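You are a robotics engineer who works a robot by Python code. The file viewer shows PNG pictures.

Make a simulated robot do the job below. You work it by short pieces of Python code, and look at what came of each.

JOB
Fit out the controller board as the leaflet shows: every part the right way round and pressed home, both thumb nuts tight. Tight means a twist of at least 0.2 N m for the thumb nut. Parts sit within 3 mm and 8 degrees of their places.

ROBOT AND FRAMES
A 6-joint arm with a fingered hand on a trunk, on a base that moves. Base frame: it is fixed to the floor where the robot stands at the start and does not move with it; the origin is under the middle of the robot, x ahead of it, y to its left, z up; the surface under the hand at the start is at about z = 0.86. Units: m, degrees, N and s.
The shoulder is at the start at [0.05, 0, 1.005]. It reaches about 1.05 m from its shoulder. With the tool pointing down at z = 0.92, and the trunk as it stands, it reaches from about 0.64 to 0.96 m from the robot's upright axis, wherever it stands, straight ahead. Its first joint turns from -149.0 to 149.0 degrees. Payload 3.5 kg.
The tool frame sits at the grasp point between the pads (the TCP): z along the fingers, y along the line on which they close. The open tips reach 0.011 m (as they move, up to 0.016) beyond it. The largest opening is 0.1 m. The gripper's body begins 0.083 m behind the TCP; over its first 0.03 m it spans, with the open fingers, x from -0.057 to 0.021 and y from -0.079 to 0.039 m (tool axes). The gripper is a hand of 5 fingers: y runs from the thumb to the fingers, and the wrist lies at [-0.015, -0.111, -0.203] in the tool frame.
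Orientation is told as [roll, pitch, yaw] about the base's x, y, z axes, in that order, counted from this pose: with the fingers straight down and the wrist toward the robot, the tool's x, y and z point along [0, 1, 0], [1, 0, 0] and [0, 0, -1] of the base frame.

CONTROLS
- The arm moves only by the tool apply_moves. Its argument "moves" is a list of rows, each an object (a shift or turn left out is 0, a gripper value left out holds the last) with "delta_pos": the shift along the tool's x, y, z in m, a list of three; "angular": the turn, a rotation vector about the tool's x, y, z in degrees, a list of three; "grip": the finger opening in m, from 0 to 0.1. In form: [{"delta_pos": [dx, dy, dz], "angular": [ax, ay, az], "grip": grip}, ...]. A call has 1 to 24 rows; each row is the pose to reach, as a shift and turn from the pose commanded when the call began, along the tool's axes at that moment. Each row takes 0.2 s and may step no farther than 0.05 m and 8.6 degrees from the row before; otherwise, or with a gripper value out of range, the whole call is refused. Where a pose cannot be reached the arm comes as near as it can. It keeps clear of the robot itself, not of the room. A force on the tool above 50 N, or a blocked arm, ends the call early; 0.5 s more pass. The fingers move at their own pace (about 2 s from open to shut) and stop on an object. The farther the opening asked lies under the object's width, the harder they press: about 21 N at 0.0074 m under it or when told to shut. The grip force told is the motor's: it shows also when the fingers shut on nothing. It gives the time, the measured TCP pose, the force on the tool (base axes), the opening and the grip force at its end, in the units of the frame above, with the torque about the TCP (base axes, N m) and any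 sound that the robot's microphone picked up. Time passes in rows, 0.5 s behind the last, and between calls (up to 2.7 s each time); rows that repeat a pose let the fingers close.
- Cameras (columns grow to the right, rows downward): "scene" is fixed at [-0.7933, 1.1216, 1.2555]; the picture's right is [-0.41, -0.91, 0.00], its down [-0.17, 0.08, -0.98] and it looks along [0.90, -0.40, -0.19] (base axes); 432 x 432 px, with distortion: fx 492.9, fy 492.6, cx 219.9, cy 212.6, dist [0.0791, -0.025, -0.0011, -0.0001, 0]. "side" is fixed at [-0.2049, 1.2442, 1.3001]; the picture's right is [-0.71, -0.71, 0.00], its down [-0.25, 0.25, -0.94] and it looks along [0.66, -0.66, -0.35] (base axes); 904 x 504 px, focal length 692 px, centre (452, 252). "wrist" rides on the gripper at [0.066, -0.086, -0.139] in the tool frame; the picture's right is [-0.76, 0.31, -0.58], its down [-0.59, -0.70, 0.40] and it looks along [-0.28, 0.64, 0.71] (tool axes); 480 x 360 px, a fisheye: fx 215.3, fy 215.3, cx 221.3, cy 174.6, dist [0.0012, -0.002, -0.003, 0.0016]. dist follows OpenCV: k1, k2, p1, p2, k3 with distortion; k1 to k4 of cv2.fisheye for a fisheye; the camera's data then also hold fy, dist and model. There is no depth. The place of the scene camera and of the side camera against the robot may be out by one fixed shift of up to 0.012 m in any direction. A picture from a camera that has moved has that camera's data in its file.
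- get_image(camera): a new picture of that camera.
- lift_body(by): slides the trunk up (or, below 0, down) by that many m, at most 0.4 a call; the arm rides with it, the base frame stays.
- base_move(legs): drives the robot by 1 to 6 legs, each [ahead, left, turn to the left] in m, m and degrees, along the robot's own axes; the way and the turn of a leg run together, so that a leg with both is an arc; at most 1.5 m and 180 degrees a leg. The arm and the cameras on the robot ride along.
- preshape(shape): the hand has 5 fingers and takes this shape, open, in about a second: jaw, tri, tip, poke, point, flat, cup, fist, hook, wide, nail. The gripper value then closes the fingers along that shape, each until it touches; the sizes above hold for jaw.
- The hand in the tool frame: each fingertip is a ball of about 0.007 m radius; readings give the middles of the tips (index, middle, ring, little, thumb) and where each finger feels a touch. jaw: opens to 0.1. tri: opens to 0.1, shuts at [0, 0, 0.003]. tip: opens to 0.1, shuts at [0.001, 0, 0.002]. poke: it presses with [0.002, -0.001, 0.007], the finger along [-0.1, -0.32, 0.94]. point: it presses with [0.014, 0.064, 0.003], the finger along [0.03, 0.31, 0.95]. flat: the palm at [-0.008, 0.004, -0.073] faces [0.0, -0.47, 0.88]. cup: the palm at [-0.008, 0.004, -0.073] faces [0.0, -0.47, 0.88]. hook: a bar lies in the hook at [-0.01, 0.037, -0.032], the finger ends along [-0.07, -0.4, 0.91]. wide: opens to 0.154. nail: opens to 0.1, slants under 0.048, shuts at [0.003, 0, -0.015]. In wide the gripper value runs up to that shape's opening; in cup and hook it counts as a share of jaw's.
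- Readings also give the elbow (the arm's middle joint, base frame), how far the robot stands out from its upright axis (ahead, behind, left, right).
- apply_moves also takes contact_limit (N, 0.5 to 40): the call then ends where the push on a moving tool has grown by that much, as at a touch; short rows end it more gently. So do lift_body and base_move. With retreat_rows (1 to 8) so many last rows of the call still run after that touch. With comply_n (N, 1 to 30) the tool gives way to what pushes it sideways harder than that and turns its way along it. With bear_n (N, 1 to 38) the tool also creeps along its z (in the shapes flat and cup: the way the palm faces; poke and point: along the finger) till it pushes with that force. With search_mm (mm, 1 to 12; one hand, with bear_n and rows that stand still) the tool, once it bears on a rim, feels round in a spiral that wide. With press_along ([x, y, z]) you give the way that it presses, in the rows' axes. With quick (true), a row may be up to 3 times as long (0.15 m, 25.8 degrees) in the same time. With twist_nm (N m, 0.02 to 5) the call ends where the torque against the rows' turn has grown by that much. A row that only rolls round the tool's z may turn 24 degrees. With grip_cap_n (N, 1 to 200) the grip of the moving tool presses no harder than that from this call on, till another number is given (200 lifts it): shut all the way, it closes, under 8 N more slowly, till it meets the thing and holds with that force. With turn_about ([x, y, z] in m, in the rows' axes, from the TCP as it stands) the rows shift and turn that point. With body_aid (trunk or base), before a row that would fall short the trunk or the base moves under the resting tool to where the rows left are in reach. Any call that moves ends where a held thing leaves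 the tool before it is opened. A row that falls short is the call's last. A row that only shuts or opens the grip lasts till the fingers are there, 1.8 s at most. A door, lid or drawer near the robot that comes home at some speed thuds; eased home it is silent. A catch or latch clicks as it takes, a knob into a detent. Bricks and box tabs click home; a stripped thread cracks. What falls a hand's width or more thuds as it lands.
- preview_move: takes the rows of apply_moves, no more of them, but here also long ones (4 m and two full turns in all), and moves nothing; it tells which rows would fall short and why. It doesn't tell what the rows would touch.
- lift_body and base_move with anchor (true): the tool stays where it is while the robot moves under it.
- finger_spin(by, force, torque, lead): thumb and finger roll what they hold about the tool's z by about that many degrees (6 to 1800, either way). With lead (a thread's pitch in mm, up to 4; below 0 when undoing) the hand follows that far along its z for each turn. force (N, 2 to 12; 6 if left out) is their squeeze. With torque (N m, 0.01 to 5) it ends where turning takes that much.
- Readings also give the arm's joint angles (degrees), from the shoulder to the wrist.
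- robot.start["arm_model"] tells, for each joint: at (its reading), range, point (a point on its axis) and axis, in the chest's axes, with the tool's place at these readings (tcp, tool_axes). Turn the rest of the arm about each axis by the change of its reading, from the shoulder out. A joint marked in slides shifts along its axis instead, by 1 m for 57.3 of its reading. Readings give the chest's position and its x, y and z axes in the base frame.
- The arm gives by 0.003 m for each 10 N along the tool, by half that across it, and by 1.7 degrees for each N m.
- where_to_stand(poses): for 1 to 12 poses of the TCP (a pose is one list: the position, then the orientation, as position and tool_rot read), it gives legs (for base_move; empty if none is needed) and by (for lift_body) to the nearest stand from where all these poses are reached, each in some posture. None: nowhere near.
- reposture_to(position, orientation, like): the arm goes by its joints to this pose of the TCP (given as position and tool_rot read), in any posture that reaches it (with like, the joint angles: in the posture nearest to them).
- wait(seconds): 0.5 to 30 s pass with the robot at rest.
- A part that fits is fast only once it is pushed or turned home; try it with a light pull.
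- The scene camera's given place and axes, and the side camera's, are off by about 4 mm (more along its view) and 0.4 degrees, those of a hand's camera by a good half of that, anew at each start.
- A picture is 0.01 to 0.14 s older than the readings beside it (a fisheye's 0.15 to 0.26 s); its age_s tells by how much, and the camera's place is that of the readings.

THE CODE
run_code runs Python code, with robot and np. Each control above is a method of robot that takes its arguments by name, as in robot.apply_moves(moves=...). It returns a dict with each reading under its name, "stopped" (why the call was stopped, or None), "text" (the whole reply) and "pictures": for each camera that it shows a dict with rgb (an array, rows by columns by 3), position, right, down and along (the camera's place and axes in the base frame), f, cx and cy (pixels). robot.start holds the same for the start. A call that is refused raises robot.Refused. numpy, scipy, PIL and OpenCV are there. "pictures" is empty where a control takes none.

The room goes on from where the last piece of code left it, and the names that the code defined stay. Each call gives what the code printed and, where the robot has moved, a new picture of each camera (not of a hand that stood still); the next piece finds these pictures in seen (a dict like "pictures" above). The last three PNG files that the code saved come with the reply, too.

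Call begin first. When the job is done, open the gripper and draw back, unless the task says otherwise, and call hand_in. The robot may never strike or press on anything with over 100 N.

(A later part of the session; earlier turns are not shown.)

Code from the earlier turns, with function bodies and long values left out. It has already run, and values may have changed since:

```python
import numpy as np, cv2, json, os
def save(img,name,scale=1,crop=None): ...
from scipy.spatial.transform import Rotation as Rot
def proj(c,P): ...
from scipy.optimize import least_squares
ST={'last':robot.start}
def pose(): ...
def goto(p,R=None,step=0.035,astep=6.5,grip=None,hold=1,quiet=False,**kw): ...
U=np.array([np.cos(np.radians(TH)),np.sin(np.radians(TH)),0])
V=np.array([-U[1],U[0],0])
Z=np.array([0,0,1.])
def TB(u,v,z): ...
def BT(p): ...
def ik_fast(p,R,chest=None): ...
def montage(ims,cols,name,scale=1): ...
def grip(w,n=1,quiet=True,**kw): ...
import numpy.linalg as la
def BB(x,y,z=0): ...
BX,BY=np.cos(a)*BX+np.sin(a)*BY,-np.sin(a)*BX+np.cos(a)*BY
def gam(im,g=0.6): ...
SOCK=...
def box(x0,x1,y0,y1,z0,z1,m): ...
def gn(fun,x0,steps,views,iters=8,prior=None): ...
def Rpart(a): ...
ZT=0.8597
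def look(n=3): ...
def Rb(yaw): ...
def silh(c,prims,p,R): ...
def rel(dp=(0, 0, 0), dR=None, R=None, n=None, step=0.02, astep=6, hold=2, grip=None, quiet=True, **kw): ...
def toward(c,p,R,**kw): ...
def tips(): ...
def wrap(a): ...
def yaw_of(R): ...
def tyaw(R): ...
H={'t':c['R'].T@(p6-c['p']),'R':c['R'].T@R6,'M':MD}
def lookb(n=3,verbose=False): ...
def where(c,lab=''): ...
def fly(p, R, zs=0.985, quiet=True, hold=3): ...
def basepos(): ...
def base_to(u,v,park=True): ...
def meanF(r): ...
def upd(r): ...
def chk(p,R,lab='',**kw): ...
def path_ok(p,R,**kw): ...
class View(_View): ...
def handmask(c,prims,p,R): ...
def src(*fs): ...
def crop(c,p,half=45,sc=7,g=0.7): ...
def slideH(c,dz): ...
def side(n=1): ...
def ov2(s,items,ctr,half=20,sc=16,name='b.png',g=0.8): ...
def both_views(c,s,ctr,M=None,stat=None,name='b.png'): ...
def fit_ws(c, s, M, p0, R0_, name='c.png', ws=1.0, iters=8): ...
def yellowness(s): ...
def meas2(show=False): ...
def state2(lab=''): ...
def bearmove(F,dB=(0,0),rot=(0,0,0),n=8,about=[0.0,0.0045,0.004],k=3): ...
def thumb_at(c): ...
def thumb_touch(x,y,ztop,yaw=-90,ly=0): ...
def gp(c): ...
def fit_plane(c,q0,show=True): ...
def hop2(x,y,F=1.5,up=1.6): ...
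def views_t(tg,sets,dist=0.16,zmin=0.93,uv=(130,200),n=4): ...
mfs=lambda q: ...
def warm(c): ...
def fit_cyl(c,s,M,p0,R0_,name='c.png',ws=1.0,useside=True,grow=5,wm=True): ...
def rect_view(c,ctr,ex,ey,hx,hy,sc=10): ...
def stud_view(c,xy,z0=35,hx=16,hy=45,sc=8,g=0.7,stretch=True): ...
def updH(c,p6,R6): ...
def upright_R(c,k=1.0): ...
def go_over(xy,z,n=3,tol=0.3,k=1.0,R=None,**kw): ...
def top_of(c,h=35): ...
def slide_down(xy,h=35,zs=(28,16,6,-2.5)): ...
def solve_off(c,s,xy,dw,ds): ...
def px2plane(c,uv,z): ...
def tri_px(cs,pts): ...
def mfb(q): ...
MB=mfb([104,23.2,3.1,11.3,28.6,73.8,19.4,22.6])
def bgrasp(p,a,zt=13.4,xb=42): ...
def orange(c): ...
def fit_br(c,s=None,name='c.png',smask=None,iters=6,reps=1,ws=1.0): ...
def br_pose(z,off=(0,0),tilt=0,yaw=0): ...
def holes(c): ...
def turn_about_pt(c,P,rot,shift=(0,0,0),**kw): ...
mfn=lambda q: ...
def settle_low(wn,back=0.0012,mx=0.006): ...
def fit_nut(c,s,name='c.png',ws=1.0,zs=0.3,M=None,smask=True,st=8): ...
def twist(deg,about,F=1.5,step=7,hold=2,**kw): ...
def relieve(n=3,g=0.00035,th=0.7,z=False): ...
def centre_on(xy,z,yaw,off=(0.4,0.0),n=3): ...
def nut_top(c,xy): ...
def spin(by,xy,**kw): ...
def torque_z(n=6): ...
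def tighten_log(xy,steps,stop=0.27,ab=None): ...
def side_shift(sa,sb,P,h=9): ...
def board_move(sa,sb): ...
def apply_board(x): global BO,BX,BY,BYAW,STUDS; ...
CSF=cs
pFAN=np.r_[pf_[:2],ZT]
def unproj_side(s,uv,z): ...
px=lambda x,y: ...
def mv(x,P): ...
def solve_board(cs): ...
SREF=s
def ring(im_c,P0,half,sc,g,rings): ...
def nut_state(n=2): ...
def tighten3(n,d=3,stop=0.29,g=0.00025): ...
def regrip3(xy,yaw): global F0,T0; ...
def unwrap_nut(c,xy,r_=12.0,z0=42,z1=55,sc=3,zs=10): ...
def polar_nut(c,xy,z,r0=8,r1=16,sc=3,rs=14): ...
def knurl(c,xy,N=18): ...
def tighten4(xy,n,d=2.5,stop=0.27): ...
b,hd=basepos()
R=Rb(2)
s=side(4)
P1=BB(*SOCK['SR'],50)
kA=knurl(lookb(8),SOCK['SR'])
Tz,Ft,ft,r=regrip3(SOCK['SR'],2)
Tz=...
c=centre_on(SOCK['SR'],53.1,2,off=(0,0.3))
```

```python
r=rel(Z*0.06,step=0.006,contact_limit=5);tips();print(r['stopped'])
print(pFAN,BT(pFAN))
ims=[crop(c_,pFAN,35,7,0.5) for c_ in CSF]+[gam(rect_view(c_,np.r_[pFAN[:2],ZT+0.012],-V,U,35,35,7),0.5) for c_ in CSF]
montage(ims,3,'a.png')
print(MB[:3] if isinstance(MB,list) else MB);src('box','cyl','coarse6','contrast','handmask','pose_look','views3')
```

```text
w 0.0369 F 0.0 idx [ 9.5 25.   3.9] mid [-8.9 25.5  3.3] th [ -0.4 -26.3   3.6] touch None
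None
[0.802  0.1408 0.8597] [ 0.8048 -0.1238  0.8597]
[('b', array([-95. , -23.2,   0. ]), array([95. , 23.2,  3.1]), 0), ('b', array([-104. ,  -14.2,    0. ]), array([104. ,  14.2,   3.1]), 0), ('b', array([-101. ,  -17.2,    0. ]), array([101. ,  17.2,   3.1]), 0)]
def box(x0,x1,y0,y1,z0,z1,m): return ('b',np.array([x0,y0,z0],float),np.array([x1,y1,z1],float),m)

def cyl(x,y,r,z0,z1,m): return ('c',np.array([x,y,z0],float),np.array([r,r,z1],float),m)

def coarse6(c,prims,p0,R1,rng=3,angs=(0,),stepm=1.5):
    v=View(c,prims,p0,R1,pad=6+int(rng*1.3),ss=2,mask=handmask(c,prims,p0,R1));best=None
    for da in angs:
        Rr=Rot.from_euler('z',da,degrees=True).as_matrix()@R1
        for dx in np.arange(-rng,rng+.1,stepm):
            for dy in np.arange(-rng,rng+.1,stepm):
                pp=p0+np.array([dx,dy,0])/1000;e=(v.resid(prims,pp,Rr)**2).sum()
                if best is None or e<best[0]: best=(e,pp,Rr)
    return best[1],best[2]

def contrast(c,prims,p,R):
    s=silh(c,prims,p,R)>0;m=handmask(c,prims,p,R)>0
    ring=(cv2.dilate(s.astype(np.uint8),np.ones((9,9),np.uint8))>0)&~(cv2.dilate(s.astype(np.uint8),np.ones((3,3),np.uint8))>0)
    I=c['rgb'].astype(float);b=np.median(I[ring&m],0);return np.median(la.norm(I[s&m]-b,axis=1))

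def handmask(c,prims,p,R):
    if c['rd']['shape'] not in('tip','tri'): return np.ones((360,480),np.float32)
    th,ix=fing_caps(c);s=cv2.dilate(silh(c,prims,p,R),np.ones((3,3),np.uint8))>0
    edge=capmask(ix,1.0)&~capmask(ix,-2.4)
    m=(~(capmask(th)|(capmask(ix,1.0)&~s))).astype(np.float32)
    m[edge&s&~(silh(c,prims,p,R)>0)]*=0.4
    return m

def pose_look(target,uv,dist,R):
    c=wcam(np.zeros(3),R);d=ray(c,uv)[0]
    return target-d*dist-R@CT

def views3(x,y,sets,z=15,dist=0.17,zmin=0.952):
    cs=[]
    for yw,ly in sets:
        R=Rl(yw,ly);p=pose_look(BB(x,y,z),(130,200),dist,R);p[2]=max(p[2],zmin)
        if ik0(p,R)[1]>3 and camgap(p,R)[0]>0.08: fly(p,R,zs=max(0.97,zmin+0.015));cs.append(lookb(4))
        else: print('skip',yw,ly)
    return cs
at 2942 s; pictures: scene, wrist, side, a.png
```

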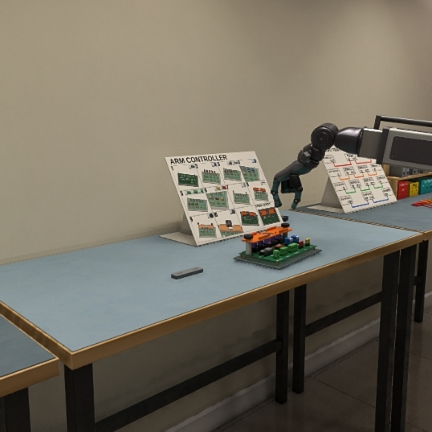

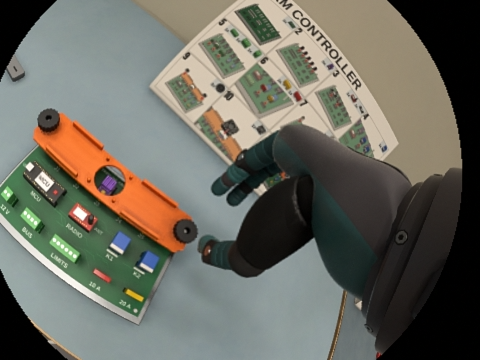

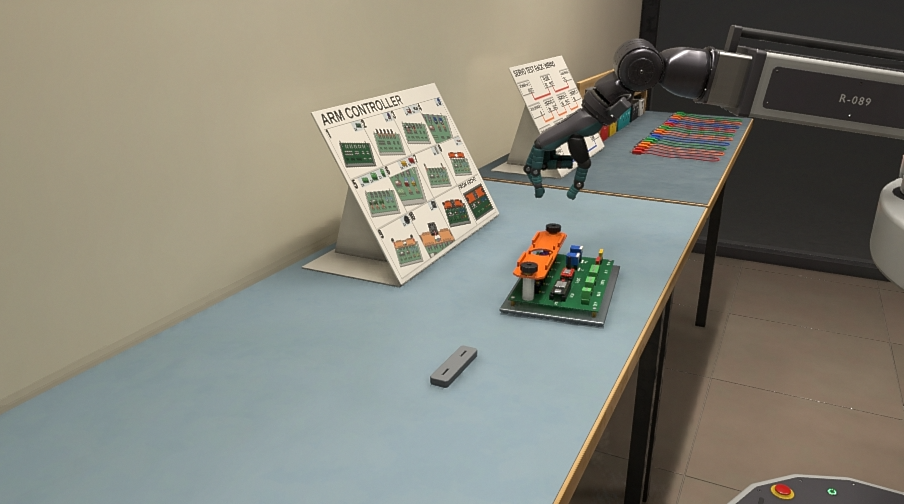

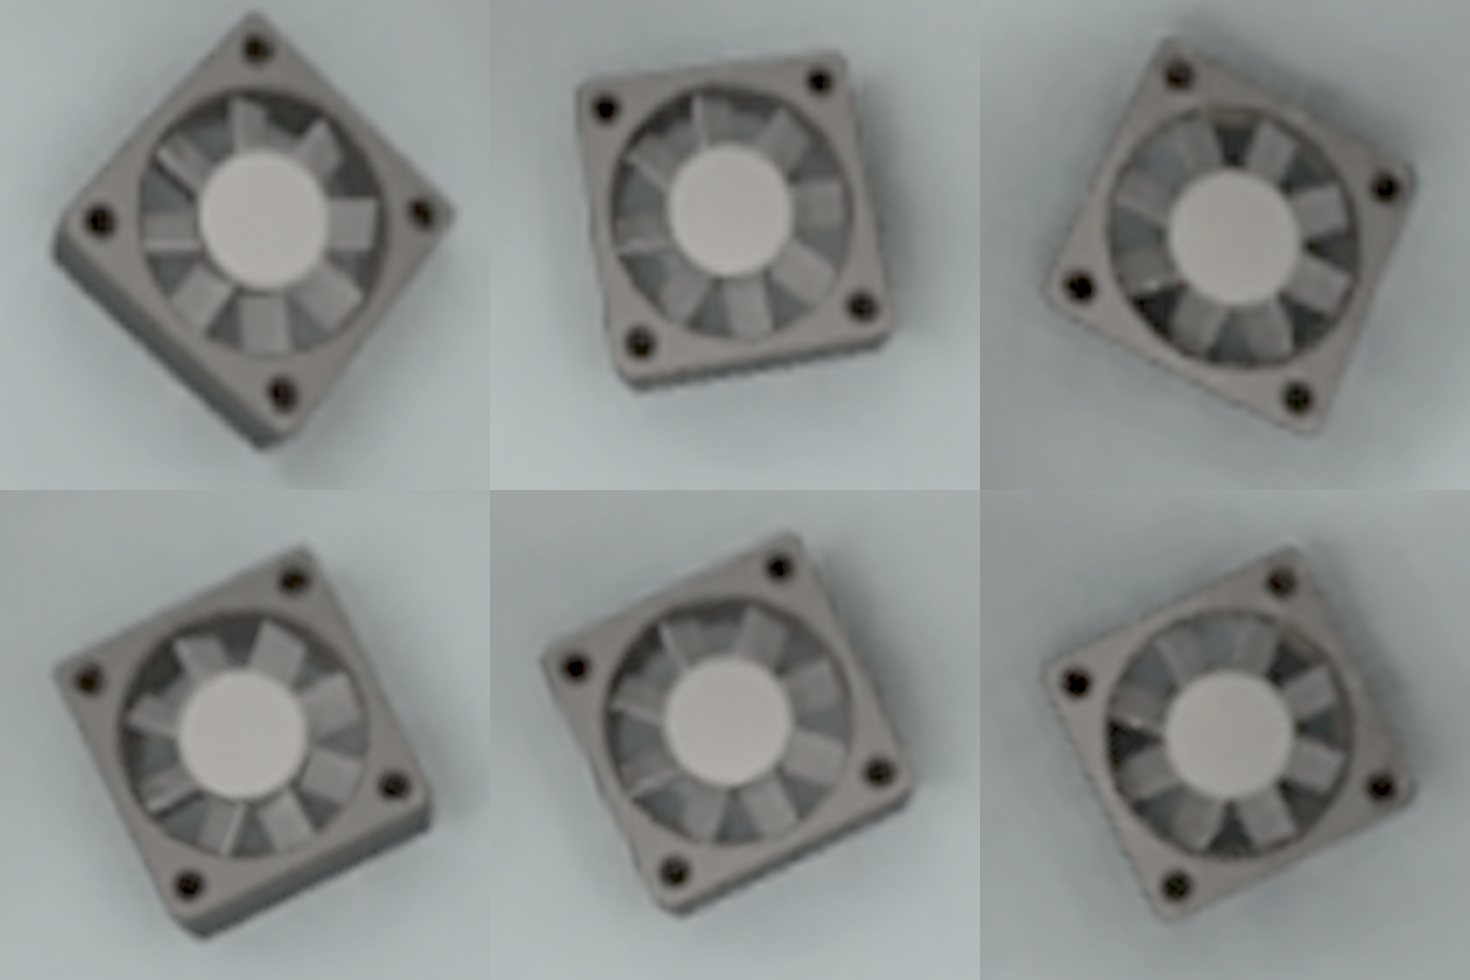

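```python
HQ=np.array([[-16,-16],[16,-16],[16,16],[-16,16]],float)
def hole_px(c,Pw,ex=None,ey=None,h=4.0,sc=8,mn=8):
    # dark blob centre near world point Pw, in the plane ex,ey
    ex=BX if ex is None else ex;ey=BY if ey is None else ey;P=Pw.copy()
    for it,hh in enumerate((h,3.0,3.0)):
        im=rect_view(c,P,ex,ey,hh,hh,sc).astype(float).mean(2);n=im.shape[0]
        X,Y=np.meshgrid((np.arange(n)-hh*sc)/sc,(hh*sc-np.arange(n))/sc);rr=np.hypot(X,Y)
        if it==0:
            g=cv2.GaussianBlur(im,(0,0),sc*0.9);g[rr>hh-0.5]=255;k=np.unravel_index(g.argmin(),g.shape);P=P+(X[k]*ex+Y[k]*ey)/1000;continue
        bg=np.median(im[(rr>2.4)&(rr<3.0)]);lo=im[rr<1.2].mean();w_=np.clip((bg-im)/(bg-lo+1e-6)-0.25,0,0.6)*(rr<2.8)
        if bg-lo<mn or w_.sum()==0: return None
        P=P+((X*w_).sum()*ex+(Y*w_).sum()*ey)/w_.sum()/1000
    return proj(c,P)[0],bg-lo
def fan_holes(p,R,h,pitch=16): return p+(np.c_[HQ/16*pitch,np.full(4,h)]@R.T)/1000
aF=18.0;hF=14.0;pF=np.r_[pFAN[:2],ZT]+0.002*V+0.001*U
obs=[[hole_px(c_,P_,h=5) for P_ in fan_holes(pF,Rpart(aF),hF)] for c_ in CSF];print([[None if o is None else round(o[1]) for o in ob] for ob in obs])
def f(x,free=False):
    res=[]
    for i,(c_,ob) in enumerate(zip(CSF,obs)):
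        P_=fan_holes(pF+np.r_[x[:2],0]/1000+x[5+3*i:8+3*i]/1000,Rpart(x[2]),x[3],x[4])
        res+=list(((proj(c_,P_)-np.array([o[0] for o in ob]))/0.15).ravel())+list(x[5+3*i:8+3*i]/0.7)
    return np.r_[res,(x[4]-16)/(2 if free else 0.01)]
for fr in(True,False):
    rr=least_squares(f,np.r_[0,0,aF,hF,16,np.zeros(9)],args=(fr,));print(rr.x.round(2),np.sqrt(np.mean(rr.fun**2)).round(2))
pF=pF+np.r_[rr.x[:2],0]/1000;aF=rr.x[2];hF=rr.x[3]
```

```text
[[48, 43, 35, 37], [50, 45, 44, 44], [44, 31, 32, 49]]
[-0.21 -1.95 18.12 15.44 15.99 -0.88 -0.55 -0.11  0.91  0.95  0.19 -0.02 -0.4  -0.08] 0.5
[-0.19 -1.94 18.12 15.29 16.   -0.87 -0.52 -0.1   0.91  0.96  0.19 -0.04 -0.43 -0.09] 0.5
at 2942 s; pictures: none, as the robot has not moved
```

```python
hF=15.1
def fan_fit(c,p,R,mode='table',h=4.0,name='a.png',use=(0,1,2,3),st=2.0,sz=0.3):
    ob=[hole_px(c,P_,R[:,0],R[:,1],h=h,mn=14) if k in use else None for k,P_ in enumerate(fan_holes(p,R,hF))];ok=[k for k in range(4) if ob[k] is not None]
    uv=np.array([ob[k][0] for k in ok]);piv=p+R[:,2]*hF/1000
    def unp(x):
        dR=Rot.from_rotvec(x[3:],degrees=True).as_matrix();return piv+dR@(p-piv)+x[:3]/1000,dR@R
    def f(x):
        pp,RR=unp(x);e=((proj(c,fan_holes(pp,RR,hF))[ok]-uv)/0.12).ravel()
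        return np.r_[e,x[2]/(0.01 if mode=='table' else sz),x[3:5]/(0.01 if mode=='table' else st)]
    r=least_squares(f,np.zeros(6));pp,RR=unp(r.x)
    if name:
        im=np.ascontiguousarray(crop(c,piv,50,6,0.55));u0=proj(c,piv)[0]
        for q in (uv-u0+50)*6: cv2.circle(im,(int(q[0]),int(q[1])),9,(0,255,0),1)
        for zz in(0,hF):
            Q=(proj(c,pp+(np.c_[HQ/16*20,np.full(4,zz)]@RR.T)/1000)-u0+50)*6
            cv2.polylines(im,[Q.round().astype(np.int32)],True,(255,0,0) if zz else (255,255,0),1)
        save(im,name,1)
    print('fan holes',ok,[round(ob[k][1]) for k in ok],'res px',(np.abs(r.fun[:2*len(ok)]).max()*0.12).round(2),'tool',(c['R'].T@(pp-c['p'])*1000).round(2),'axis',np.degrees(c['R'].T@RR[:,2])[:2].round(1),'relyaw',round(wrap(tyaw(c['R'])-yaw_of(RR)),2),'a',round(yaw_of(RR),1))
    return pp,RR
Rg=Rb(aF);pg=pF+Z*0.0145
for dz in(0,0.03,0.1): chk(pg+dz*Z,Rg,w=0.056);print(ik_fast(pg+dz*Z,Rg)[0])
print(path_ok(np.r_[pg[:2],1.0],Rg,w=0.056))
```

```text
tcp [ 0.805 -0.124  0.874] yaw 18 q [  8.  86.   0.  16.  25. -58. -44.] margin 30 {'leaf': 0.058, 'wall': 0.093, 'stud': 0.3011} camgap 0.107
0.7601490434803189
 tcp [ 0.805 -0.124  0.904] yaw 18 q [  8.  89.   0.  16.  24. -60. -43.] margin 30 {'leaf': 0.053, 'wall': 0.093, 'stud': 0.3093} camgap 0.106
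0.7588399200780384
 tcp [ 0.805 -0.124  0.974] yaw 18 q [  8.  94.   0.  16.  23. -64. -41.] margin 29 {'leaf': 0.049, 'wall': 0.093, 'stud': 0.3376} camgap 0.105
0.7603933773409942
[0.002  0.093  0.0565 0.0275 0.0424 0.0477 0.0298]
at 2942 s; pictures: none, as the robot has not moved
```

```python
grip(0.056,2)
wp=TB(0.66,-0.135,1.0);print(path_ok(wp,Rg,w=0.056))
fly(wp,Rg,zs=0.99)
print(path_ok(np.r_[pg[:2],0.97],Rg,w=0.056))
goto(pg+0.06*Z,Rg,hold=3,quiet=True);tips()
c=look(4);pF,RF=fan_fit(c,pF,Rpart(aF));aF=yaw_of(RF);print(BT(pF))
```

```text
[0.097  0.238  0.0572 0.0276 0.1812 0.0452 0.0275]
[0.049  0.093  0.3214 0.142  0.0449 0.0449 0.0279]
  w 0.0565 F 0.0 idx [ 9.  35.   3.9] mid [-8.9 35.4  3.9] th [  0.  -36.3   2.7] touch None
fan holes [0, 2, 3] [37, 24, 32] res px 0.14 tool [-2.11 -3.3  73.76] axis [ 0.2 -0. ] relyaw -0.1 a 18.2
[ 0.8051 -0.1239  0.8597]
at 2948 s; pictures: scene, wrist, side, a.png
```

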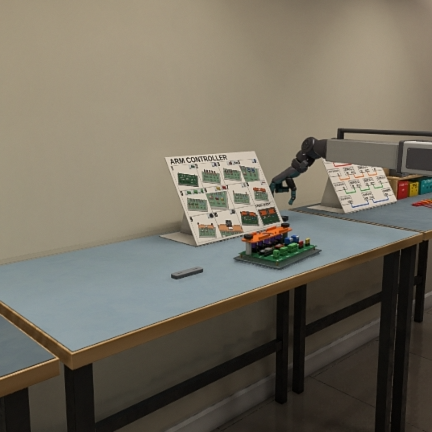

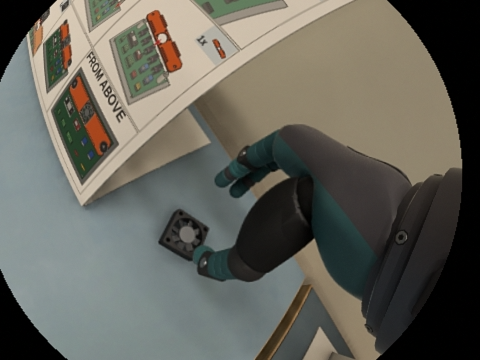

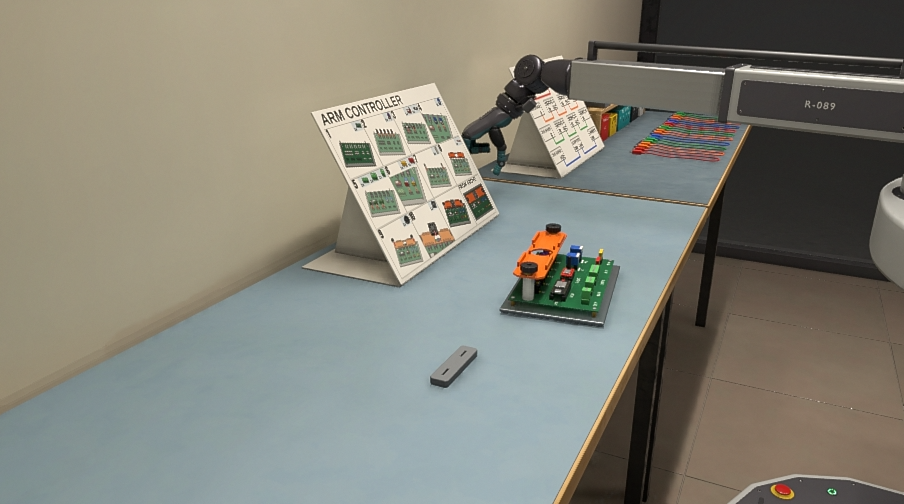

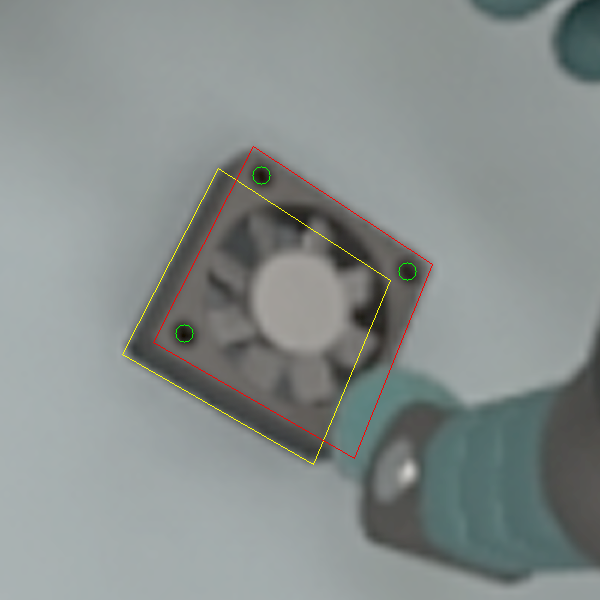

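```python
Rg=Rb(aF);pg=pF+Z*0.0145
toward(c,pg+0.022*Z,Rg,hold=3,step=0.012,contact_limit=4)
c=look(4);pF,RF=fan_fit(c,pF,Rpart(aF),use=(0,2,3));aF=yaw_of(RF);Rg=Rb(aF);pg=pF+Z*0.0148
r=toward(c,pg,Rg,hold=3,step=0.005,contact_limit=3);print(r['stopped'])
c=look(4);pF,RF=fan_fit(c,pF,Rpart(aF),use=(0,2,3));aF=yaw_of(RF);tips()
```

```text
fan holes [0, 2, 3] [34, 27, 32] res px 0.09 tool [ 0.72  1.16 36.14] axis [0.  0.1] relyaw -0.25 a 18.3
None
fan holes [0, 2, 3] [30, 18, 29] res px 0.26 tool [-0.33  0.71 16.62] axis [-0.2  0.1] relyaw 0.34 a 18.1
  w 0.0565 F 0.0 idx [ 9.  35.   3.9] mid [-8.9 35.4  3.9] th [  0.  -36.3   2.7] touch None
at 2952 s; pictures: scene, wrist, side, a.png
```

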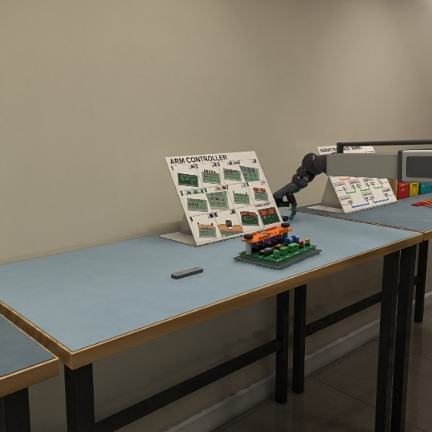

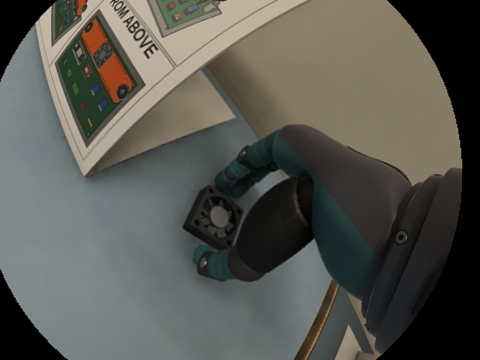

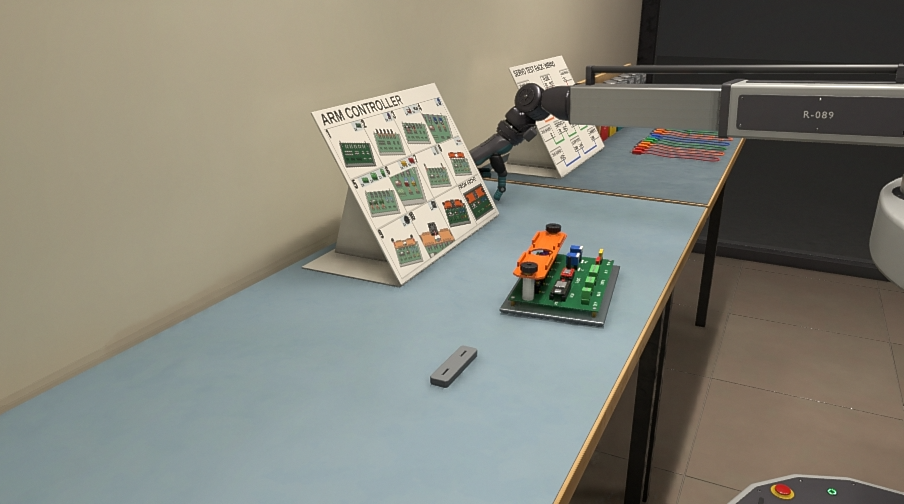

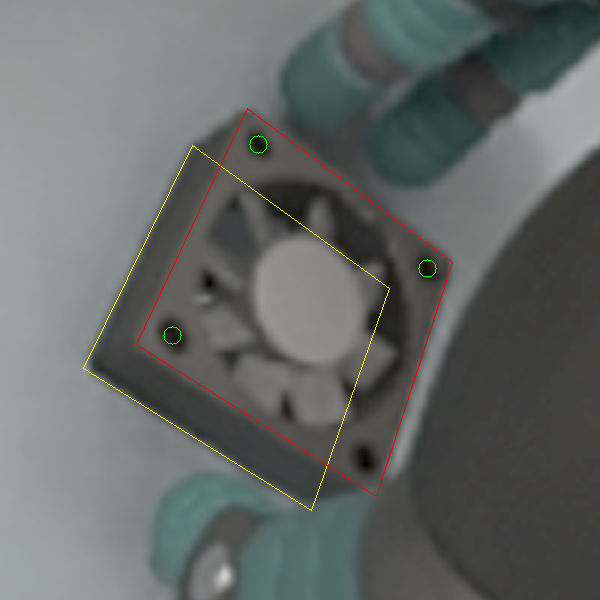

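```python
p_,R_=fan_fit(c,pF,Rpart(aF),mode='hand',sz=3,st=0.1,name=None)
e=c['R'].T@(pF-c['p']);r=rel(c['R']@np.array([e[0],e[1]-0.0002,0])-Z*0.0018,step=0.001,hold=3,contact_limit=2);print(r['stopped'])
c=look(4);pF,RF=fan_fit(c,pF,Rpart(aF));aF=yaw_of(RF)
grip(0.046,2);tips()
grip(0.028,3,grip_cap_n=6);upd(robot.wait(seconds=0.8));tips()
grip(0.028,2,grip_cap_n=11);r=upd(robot.wait(seconds=0.8));tips();print(meanF(r))
c=look(4);p_,R_=fan_fit(c,pF,Rpart(aF),mode='hand');H.clear();updH(c,p_,R_)
```

```text
fan holes [0, 1, 2, 3] [30, 22, 18, 28] res px 0.07 tool [ 0.24 -0.15 15.24] axis [-0.2  0.2] relyaw 0.27 a 18.2
None
fan holes [0, 1, 2, 3] [31, 21, 18, 27] res px 0.35 tool [ 0.51  0.06 14.6 ] axis [-0.2  0.1] relyaw 0.14 a 18.3
  w 0.0447 F 0.1 idx [ 8.6 28.8  3.5] mid [-8.8 29.6  3.8] th [  0.5 -30.9   3.1] touch None
  w 0.0365 F 6.1 idx [ 8.6 24.1  4.2] mid [-8.  24.6  4. ] th [ -0.4 -27.4   3. ] touch [[9.2, 19.0, 3.1], [-7.5, 19.3, 3.5], None, None, [0.5, -22.0, 3.5]]
  w 0.0344 F 11.1 idx [ 8.9 22.3  3.8] mid [-9.  23.5  4. ] th [ -0.6 -27.6   3.2] touch [[9.2, 17.9, 4.1], [-8.6, 19.6, 4.0], None, None, [-0.2, -22.0, 2.7]]
[ 0.13 -0.08 -0.09]
fan holes [0, 2, 3] [28, 19, 26] res px 0.15 tool [ 0.3  -0.99 14.44] axis [-0.2 -0.5] relyaw -2.18 a 20.6
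at 2958 s; pictures: scene, wrist, side, a.png
```

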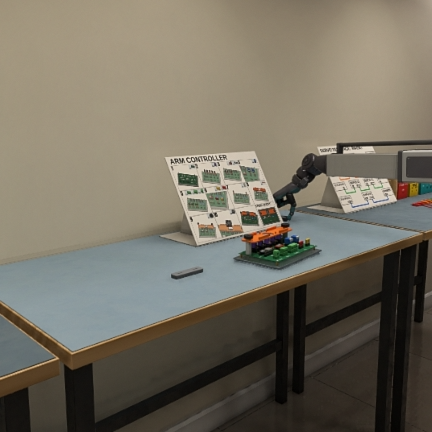

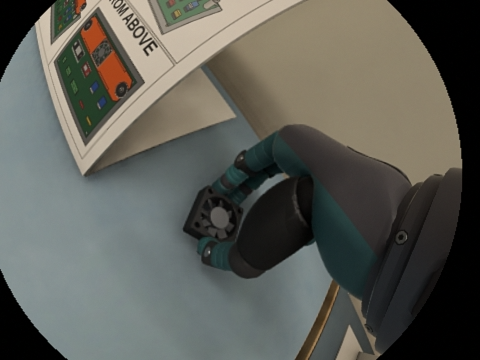

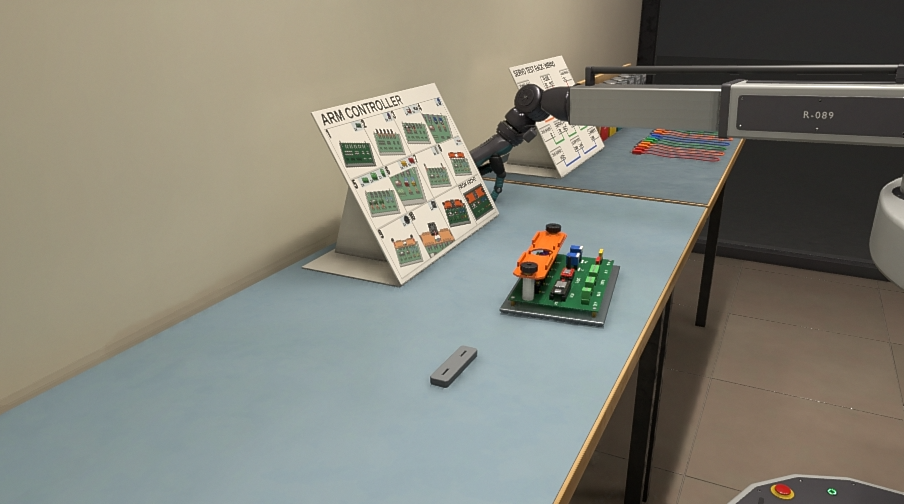

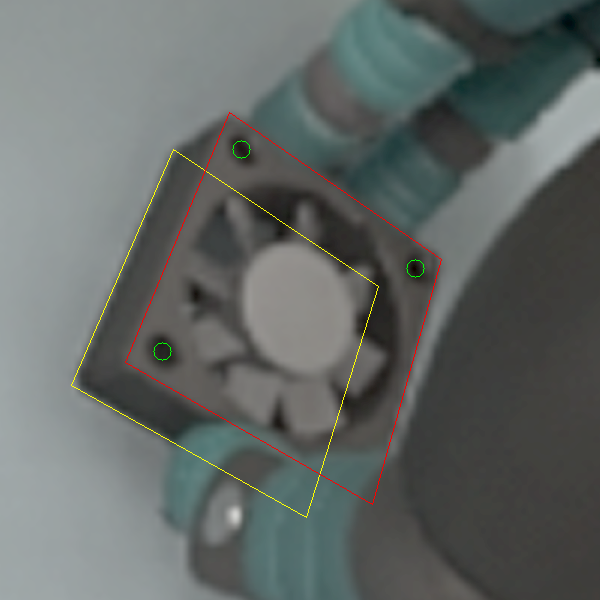

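```python
rel(Z*0.012,step=0.004,hold=0);rel(Z*0.04,step=0.012,hold=3);tips()
def fan_hand(c,**kw):
    p_,R_=fan_fit(c,c['p']+c['R']@H['t'],c['R']@H['R'],mode='hand',**kw);updH(c,p_,R_);return p_,R_
c=look(4);fan_hand(c,use=(0,2,3))
p,R=pose();goto(np.r_[p[:2],1.0],R,step=0.02,quiet=True)
wp=TB(0.66,-0.135,1.0);print(path_ok(wp,R,w=0.04));goto(wp,R,step=0.025,quiet=True);tips()
Rn=Rb(-2.2);tg=BB(55,38,115);print(path_ok(tg,Rn,w=0.04))
for z_ in(54,80,115): print(ik_fast(BB(0,38,z_),Rn)[0])
```

```text
w 0.0344 F 11.2 idx [ 8.9 22.3  3.8] mid [-9.  23.5  4. ] th [ -0.7 -26.6   2.9] touch [[9.0, 18.7, 3.9], [-8.3, 19.1, 3.6], None, None, [0.1, -21.7, 3.0]]
fan holes [0, 2, 3] [32, 18, 27] res px 0.09 tool [ 0.54 -0.85 14.3 ] axis [ 0.4 -0.5] relyaw -1.43 a 19.9
[0.049  0.093  0.3253 0.1403 0.0425 0.0452 0.0273]
  w 0.0348 F 11.0 idx [ 8.9 22.3  3.8] mid [-8.  23.6  3.5] th [  0.7 -26.6   3. ] touch [[8.4, 18.7, 4.5], [-7.8, 19.1, 4.1], None, None, [0.8, -22.1, 3.2]]
[0.104  0.239  0.0535 0.0359 0.1822 0.0452 0.0311]
0.5412037782841951
0.5423863961648482
0.5459332035221927
at 2963 s; pictures: scene, wrist, side, a.png
```

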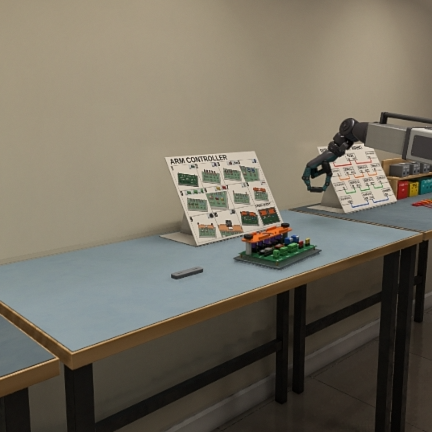

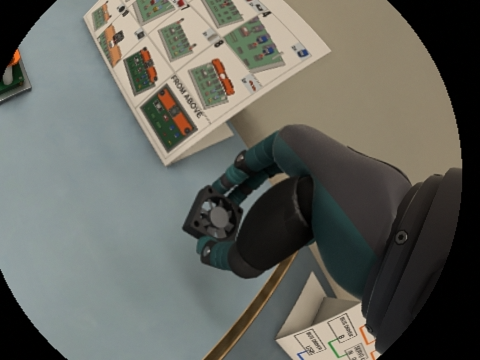

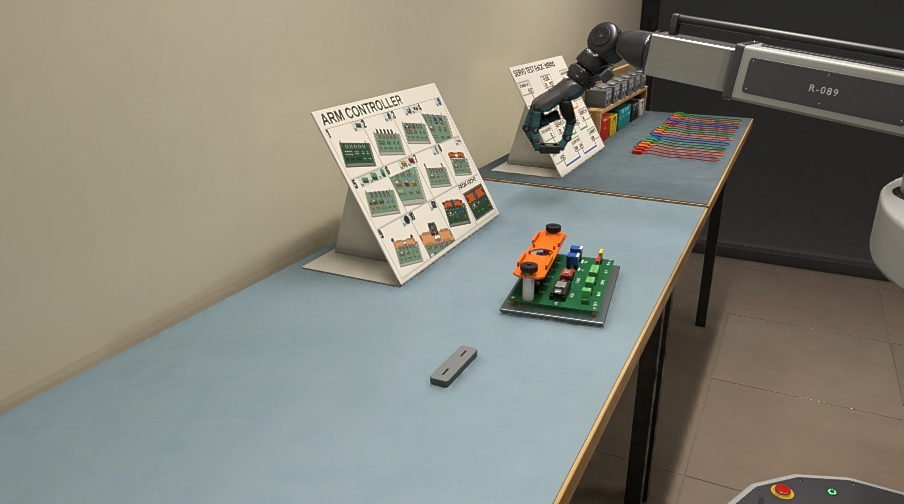

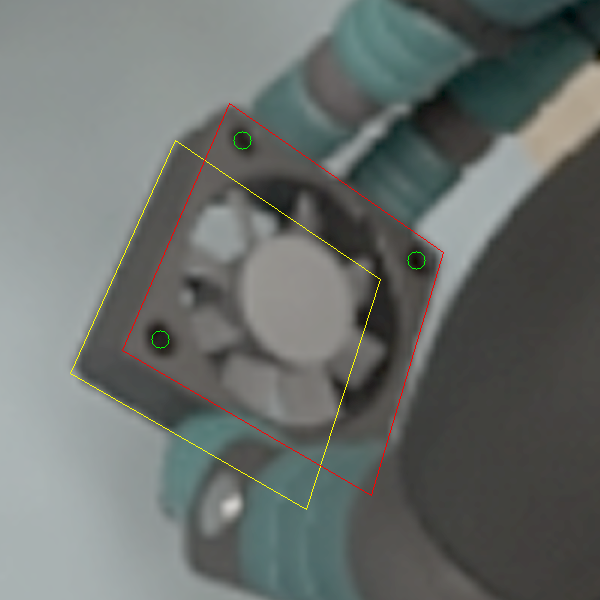

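```python
Rn=Rb(-1.8)
goto(BB(50,38,118),Rn,step=0.025,quiet=True,hold=2);tips()
c=lookb(3);toward(c,BB(48,38,78),Rn,hold=3,step=0.01,contact_limit=4)
c=lookb(8,True);fan_hand(c,use=(0,2,3),name=None);s=side(6)
BC=np.array([0.1,38.0])
def pegs_overlay(c,half=50,sc=7,ctr=None):
    ctr=BB(*BC,42) if ctr is None else ctr
    im=np.ascontiguousarray(crop(c,ctr,half,sc,0.8));u0=proj(c,ctr)[0]
    for q in HQ:
        for z_,col in((39.3,(0,0,255)),(45.8,(0,255,0))):
            u=(proj(c,BB(BC[0]+q[0],BC[1]+q[1],z_))[0]-u0+half)*sc;cv2.circle(im,(int(round(u[0])),int(round(u[1]))),2,col,-1)
    t=np.linspace(0,2*np.pi,60)
    for u in (proj(c,np.array([BB(BC[0]+17*np.cos(a),BC[1]+17*np.sin(a),39.3) for a in t]))-u0+half)*sc: cv2.circle(im,(int(round(u[0])),int(round(u[1]))),1,(255,255,255),-1)
    return im
montage([pegs_overlay(c,45,9),pegs_overlay(s,30,13)],2,'a.png')
print(MB)
```

```text
w 0.0344 F 11.4 idx [ 8.9 22.3  3.8] mid [-8.  23.6  3.5] th [ -0.1 -26.9   3.4] touch [[8.4, 19.0, 4.3], [-8.2, 19.0, 4.1], None, None, [-0.7, -21.9, 3.6]]
refine n 11 shift [-0.73 -0.43  0.9 ] [-0.    0.02 -0.05] med err 0.1 out []
fan holes [0, 2, 3] [34, 15, 27] res px 0.27 tool [ 0.35 -0.76 13.93] axis [-0.1 -0. ] relyaw -2.12 a 0.1
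[('b', array([-95. , -23.2,   0. ]), array([95. , 23.2,  3.1]), 0), ('b', array([-104. ,  -14.2,    0. ]), array([104. ,  14.2,   3.1]), 0), ('b', array([-101. ,  -17.2,    0. ]), array([101. ,  17.2,   3.1]), 0), ('b', array([-98. , -20.2,   0. ]), array([98. , 20.2,  3.1]), 0), ('c', array([0. , 0. , 2.6]), array([17.  , 17.  ,  3.12]), 1), ('c', array([94. ,  0. ,  2.6]), array([3.5 , 3.5 , 3.12]), 2), ('c', array([-94. ,   0. ,   2.6]), array([3.5 , 3.5 , 3.12]), 2), ('b', array([-73.8, -22.6,   3.1]), array([-28.6, -19.4,  11.3]), 3), ('c', array([-16. , -16. ,   3.1]), array([1.6, 1.6, 9.6]), 5), ('b', array([-73.8,  19.4,   3.1]), array([-28.6,  22.6,  11.3]), 4), ('c', array([-16. ,  16. ,   3.1]), array([1.6, 1.6, 9.6]), 5), ('b', array([ 28.6, -22.6,   3.1]), array([ 73.8, -19.4,  11.3]), 3), ('c', array([ 16. , -16. ,   3.1]), array([1.6, 1.6, 9.6]), 5), ('b', array([28.6, 19.4,  3.1]), array([73.8, 22.6, 11.3]), 4), ('c', array([16. , 16. ,  3.1]), array([1.6, 1.6, 9.6]), 5)]
at 2970 s; pictures: scene, wrist, side, a.png
```

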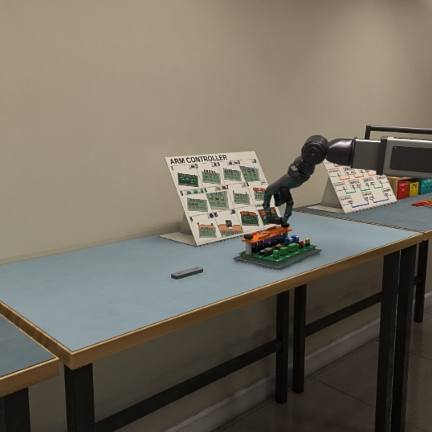

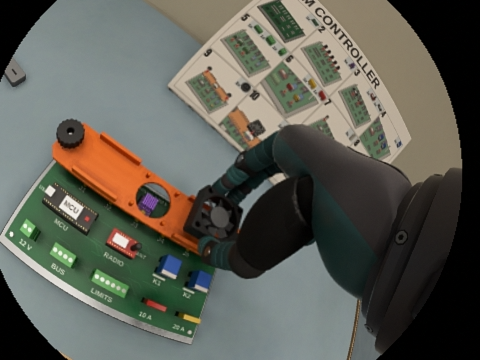

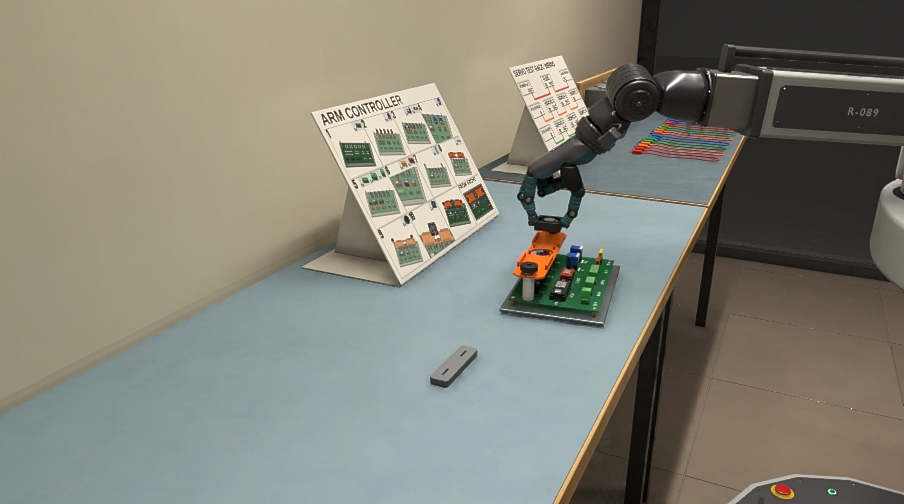

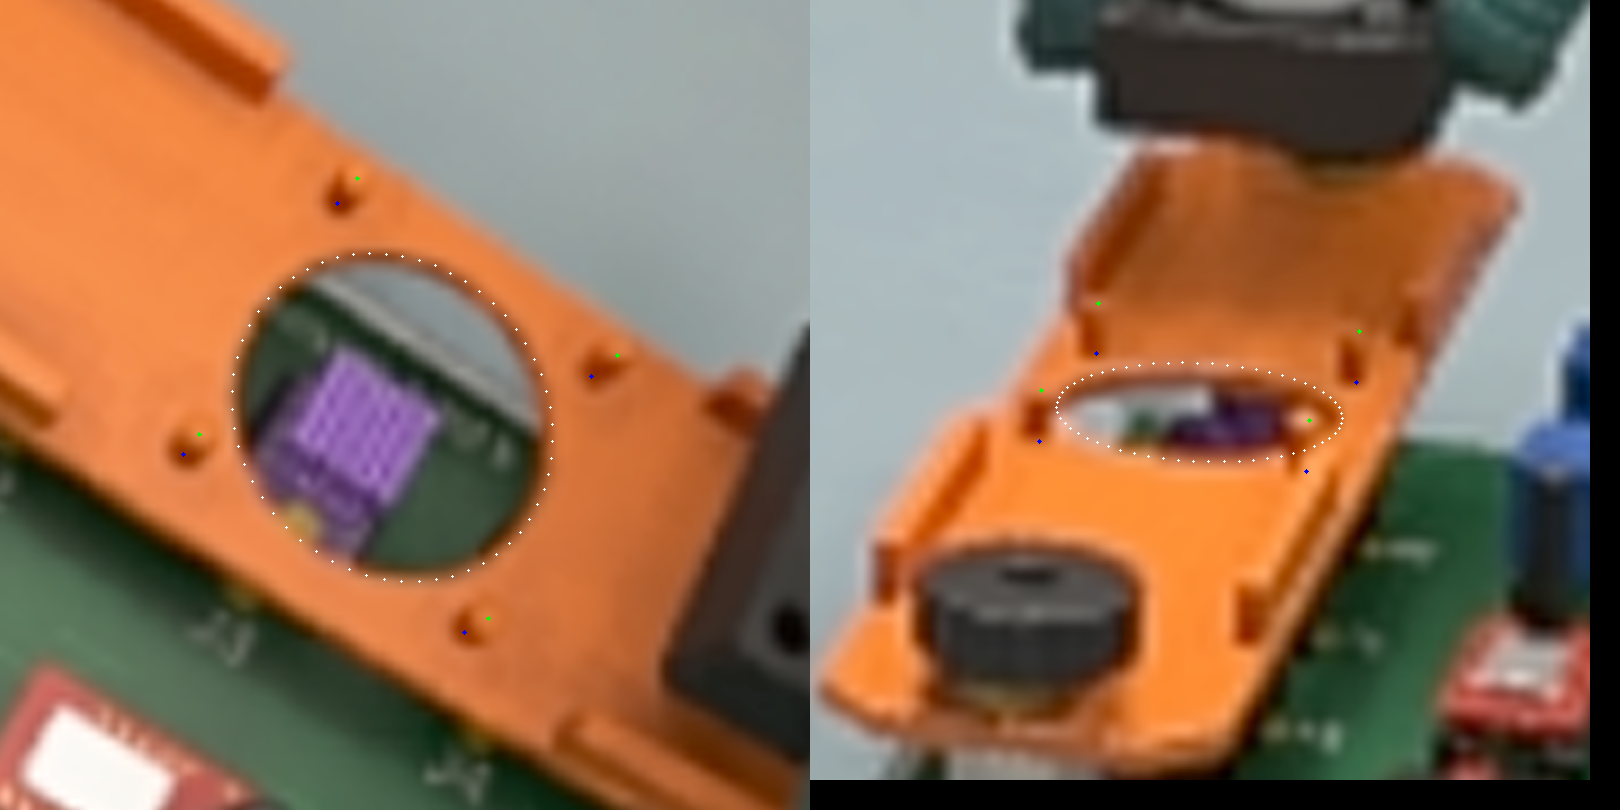

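```python
MF=[box(-20,20,-20,20,0,hF,0)]
def bridge_fit(c,name='b.png'):
    p0=BB(*BC,36.2);R0_=Rpart(0)
    m=handmask(c,MB,p0,R0_).copy()
    occ=(silh(c,MF,c['p']+c['R']@H['t'],c['R']@H['R'])>0)
    X,Y=np.meshgrid(np.arange(480),np.arange(360));u0=proj(c,BB(*BC,40))[0]
    m*=1-cv2.dilate(occ.astype(np.uint8),np.ones((7,7),np.uint8));m*=(np.hypot(X-u0[0],Y-u0[1])<45)
    v=View(c,MB,p0,R0_,pad=4,ss=3,mask=m.astype(np.float32))
    unp=lambda x:(p0+(x[0]*BX+x[1]*BY)/1000,Rpart(x[2]))
    x,rms,sd=gn(lambda x:v.resid(MB,*unp(x)),np.zeros(3),[0.3,0.3,0.5],[v],8)
    if name: montage(v.show(MB,*unp(x)),3,name)
    print('bridge',x.round(2),rms,sd);return x
xb=bridge_fit(c)
im=rect_view(c,BB(*BC,39.3),BX,BY,30,28,14);im=np.ascontiguousarray(im)
for q in HQ: cv2.circle(im,(int((30+q[0])*14),int((28-q[1])*14)),int(1.6*14),(0,0,255),1)
cv2.circle(im,(30*14,28*14),int(16.5*14),(255,255,255),1)
im2=np.ascontiguousarray(rect_view(c,BB(*BC,45.3),BX,BY,30,28,14))
for q in HQ: cv2.circle(im2,(int((30+q[0])*14),int((28-q[1])*14)),int(1.6*14),(0,255,0),1)
montage([im,im2],2,'a.png')
```

```text
bridge [ 0.11 -0.04  0.18] 4.881376289139288 [0.0216 0.0158 0.0377]
at 2970 s; pictures: b.png, a.png
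```

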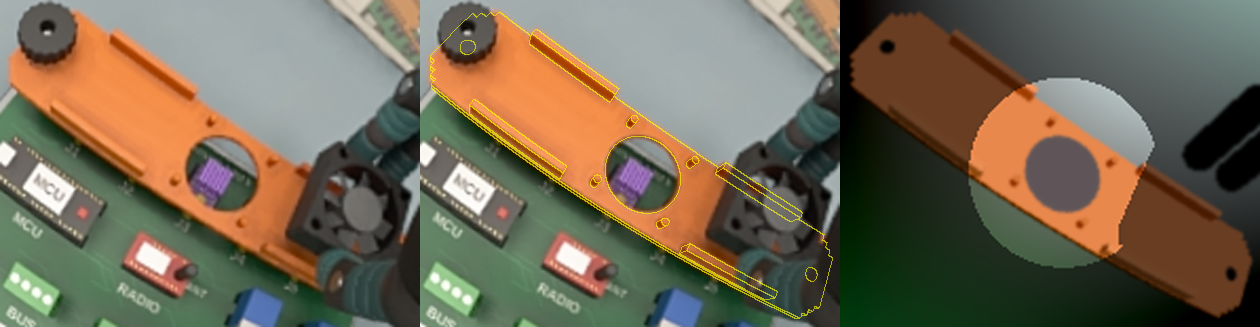

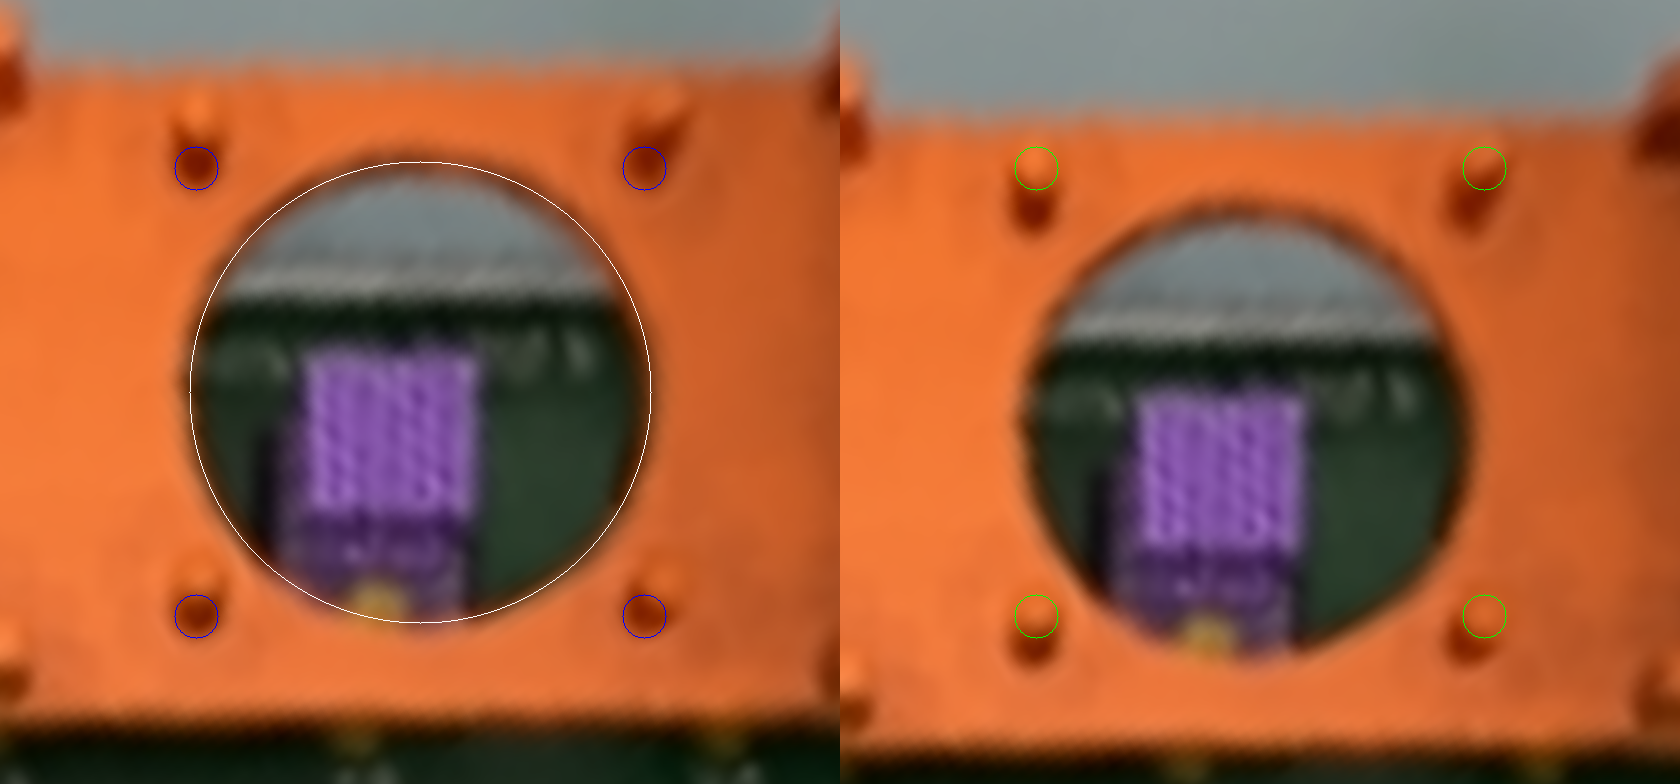

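```python
BC=np.array([0.15,37.97])
def fan_R(c):  # tool orientation that makes the held fan level and square
    return Rpart(0.1)@H['R'].T
c=lookb(3);Rn=fan_R(c);print('tilt of tool',np.degrees(Rn[:2,2]).round(2))
toward(c,BB(*BC,58)-Rn@H['t'],Rn,hold=2,step=0.01,contact_limit=3)
c=lookb(4);fan_hand(c,use=(0,2,3),name=None,st=0.7)
c=go_over(BC,48.8,R=fan_R(c),contact_limit=2)
c=lookb(8,True);p_,R_=fan_hand(c,use=(0,2,3),name='b.png',st=0.7);where(c);s=side(8);tips()
def wire(c,p,R,half,sc,g=0.6,ctr=None):
    ctr=BB(*BC,48) if ctr is None else ctr
    im=np.ascontiguousarray(crop(c,ctr,half,sc,g));u0=proj(c,ctr)[0]
    for zz in(0,hF):
        Q=(proj(c,p+(np.c_[HQ/16*20,np.full(4,zz)]@R.T)/1000)-u0+half)*sc
        for q in Q: cv2.circle(im,(int(round(q[0])),int(round(q[1]))),2,(255,0,0) if zz else (255,255,0),-1)
    for q in HQ:
        for z_,col in((39.3,(0,0,255)),(45.3,(0,255,0))):
            u=(proj(c,BB(BC[0]+q[0],BC[1]+q[1],z_))[0]-u0+half)*sc;cv2.circle(im,(int(round(u[0])),int(round(u[1]))),2,col,-1)
    return im
montage([wire(c,p_,R_,45,9),wire(s,p_,R_,30,13)],2,'a.png')
```

```text
tilt of tool [ 0.04 -0.14]
fan holes [0, 3] [32, 27] res px 0.0 tool [ 0.64 -0.58 13.92] axis [-0.2 -0. ] relyaw -2.17 a 0.6
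 part at [-0.29 38.28 48.98] a 0.1 tilt [0. 0.]
refine n 11 shift [-0.18  0.26 -0.47] [ 0.02  0.01 -0.04] med err 0.1 out []
fan holes [0, 3] [30, 24] res px 0.0 tool [ 0.48 -0.57 13.92] axis [-0.2 -0.1] relyaw -1.56 a -0.6
 part at [-0.13 38.28 48.99] a -0.6 tilt [ 0. -0.]
  w 0.0341 F 11.2 idx [ 8.5 24.   4. ] mid [-8.  23.6  3.5] th [  0.  -27.6   3.5] touch [[8.6, 18.8, 3.9], [-9.2, 18.9, 4.1], None, None, [-0.3, -21.8, 2.3]]
at 2976 s; pictures: scene, wrist, side, b.png, a.png
```

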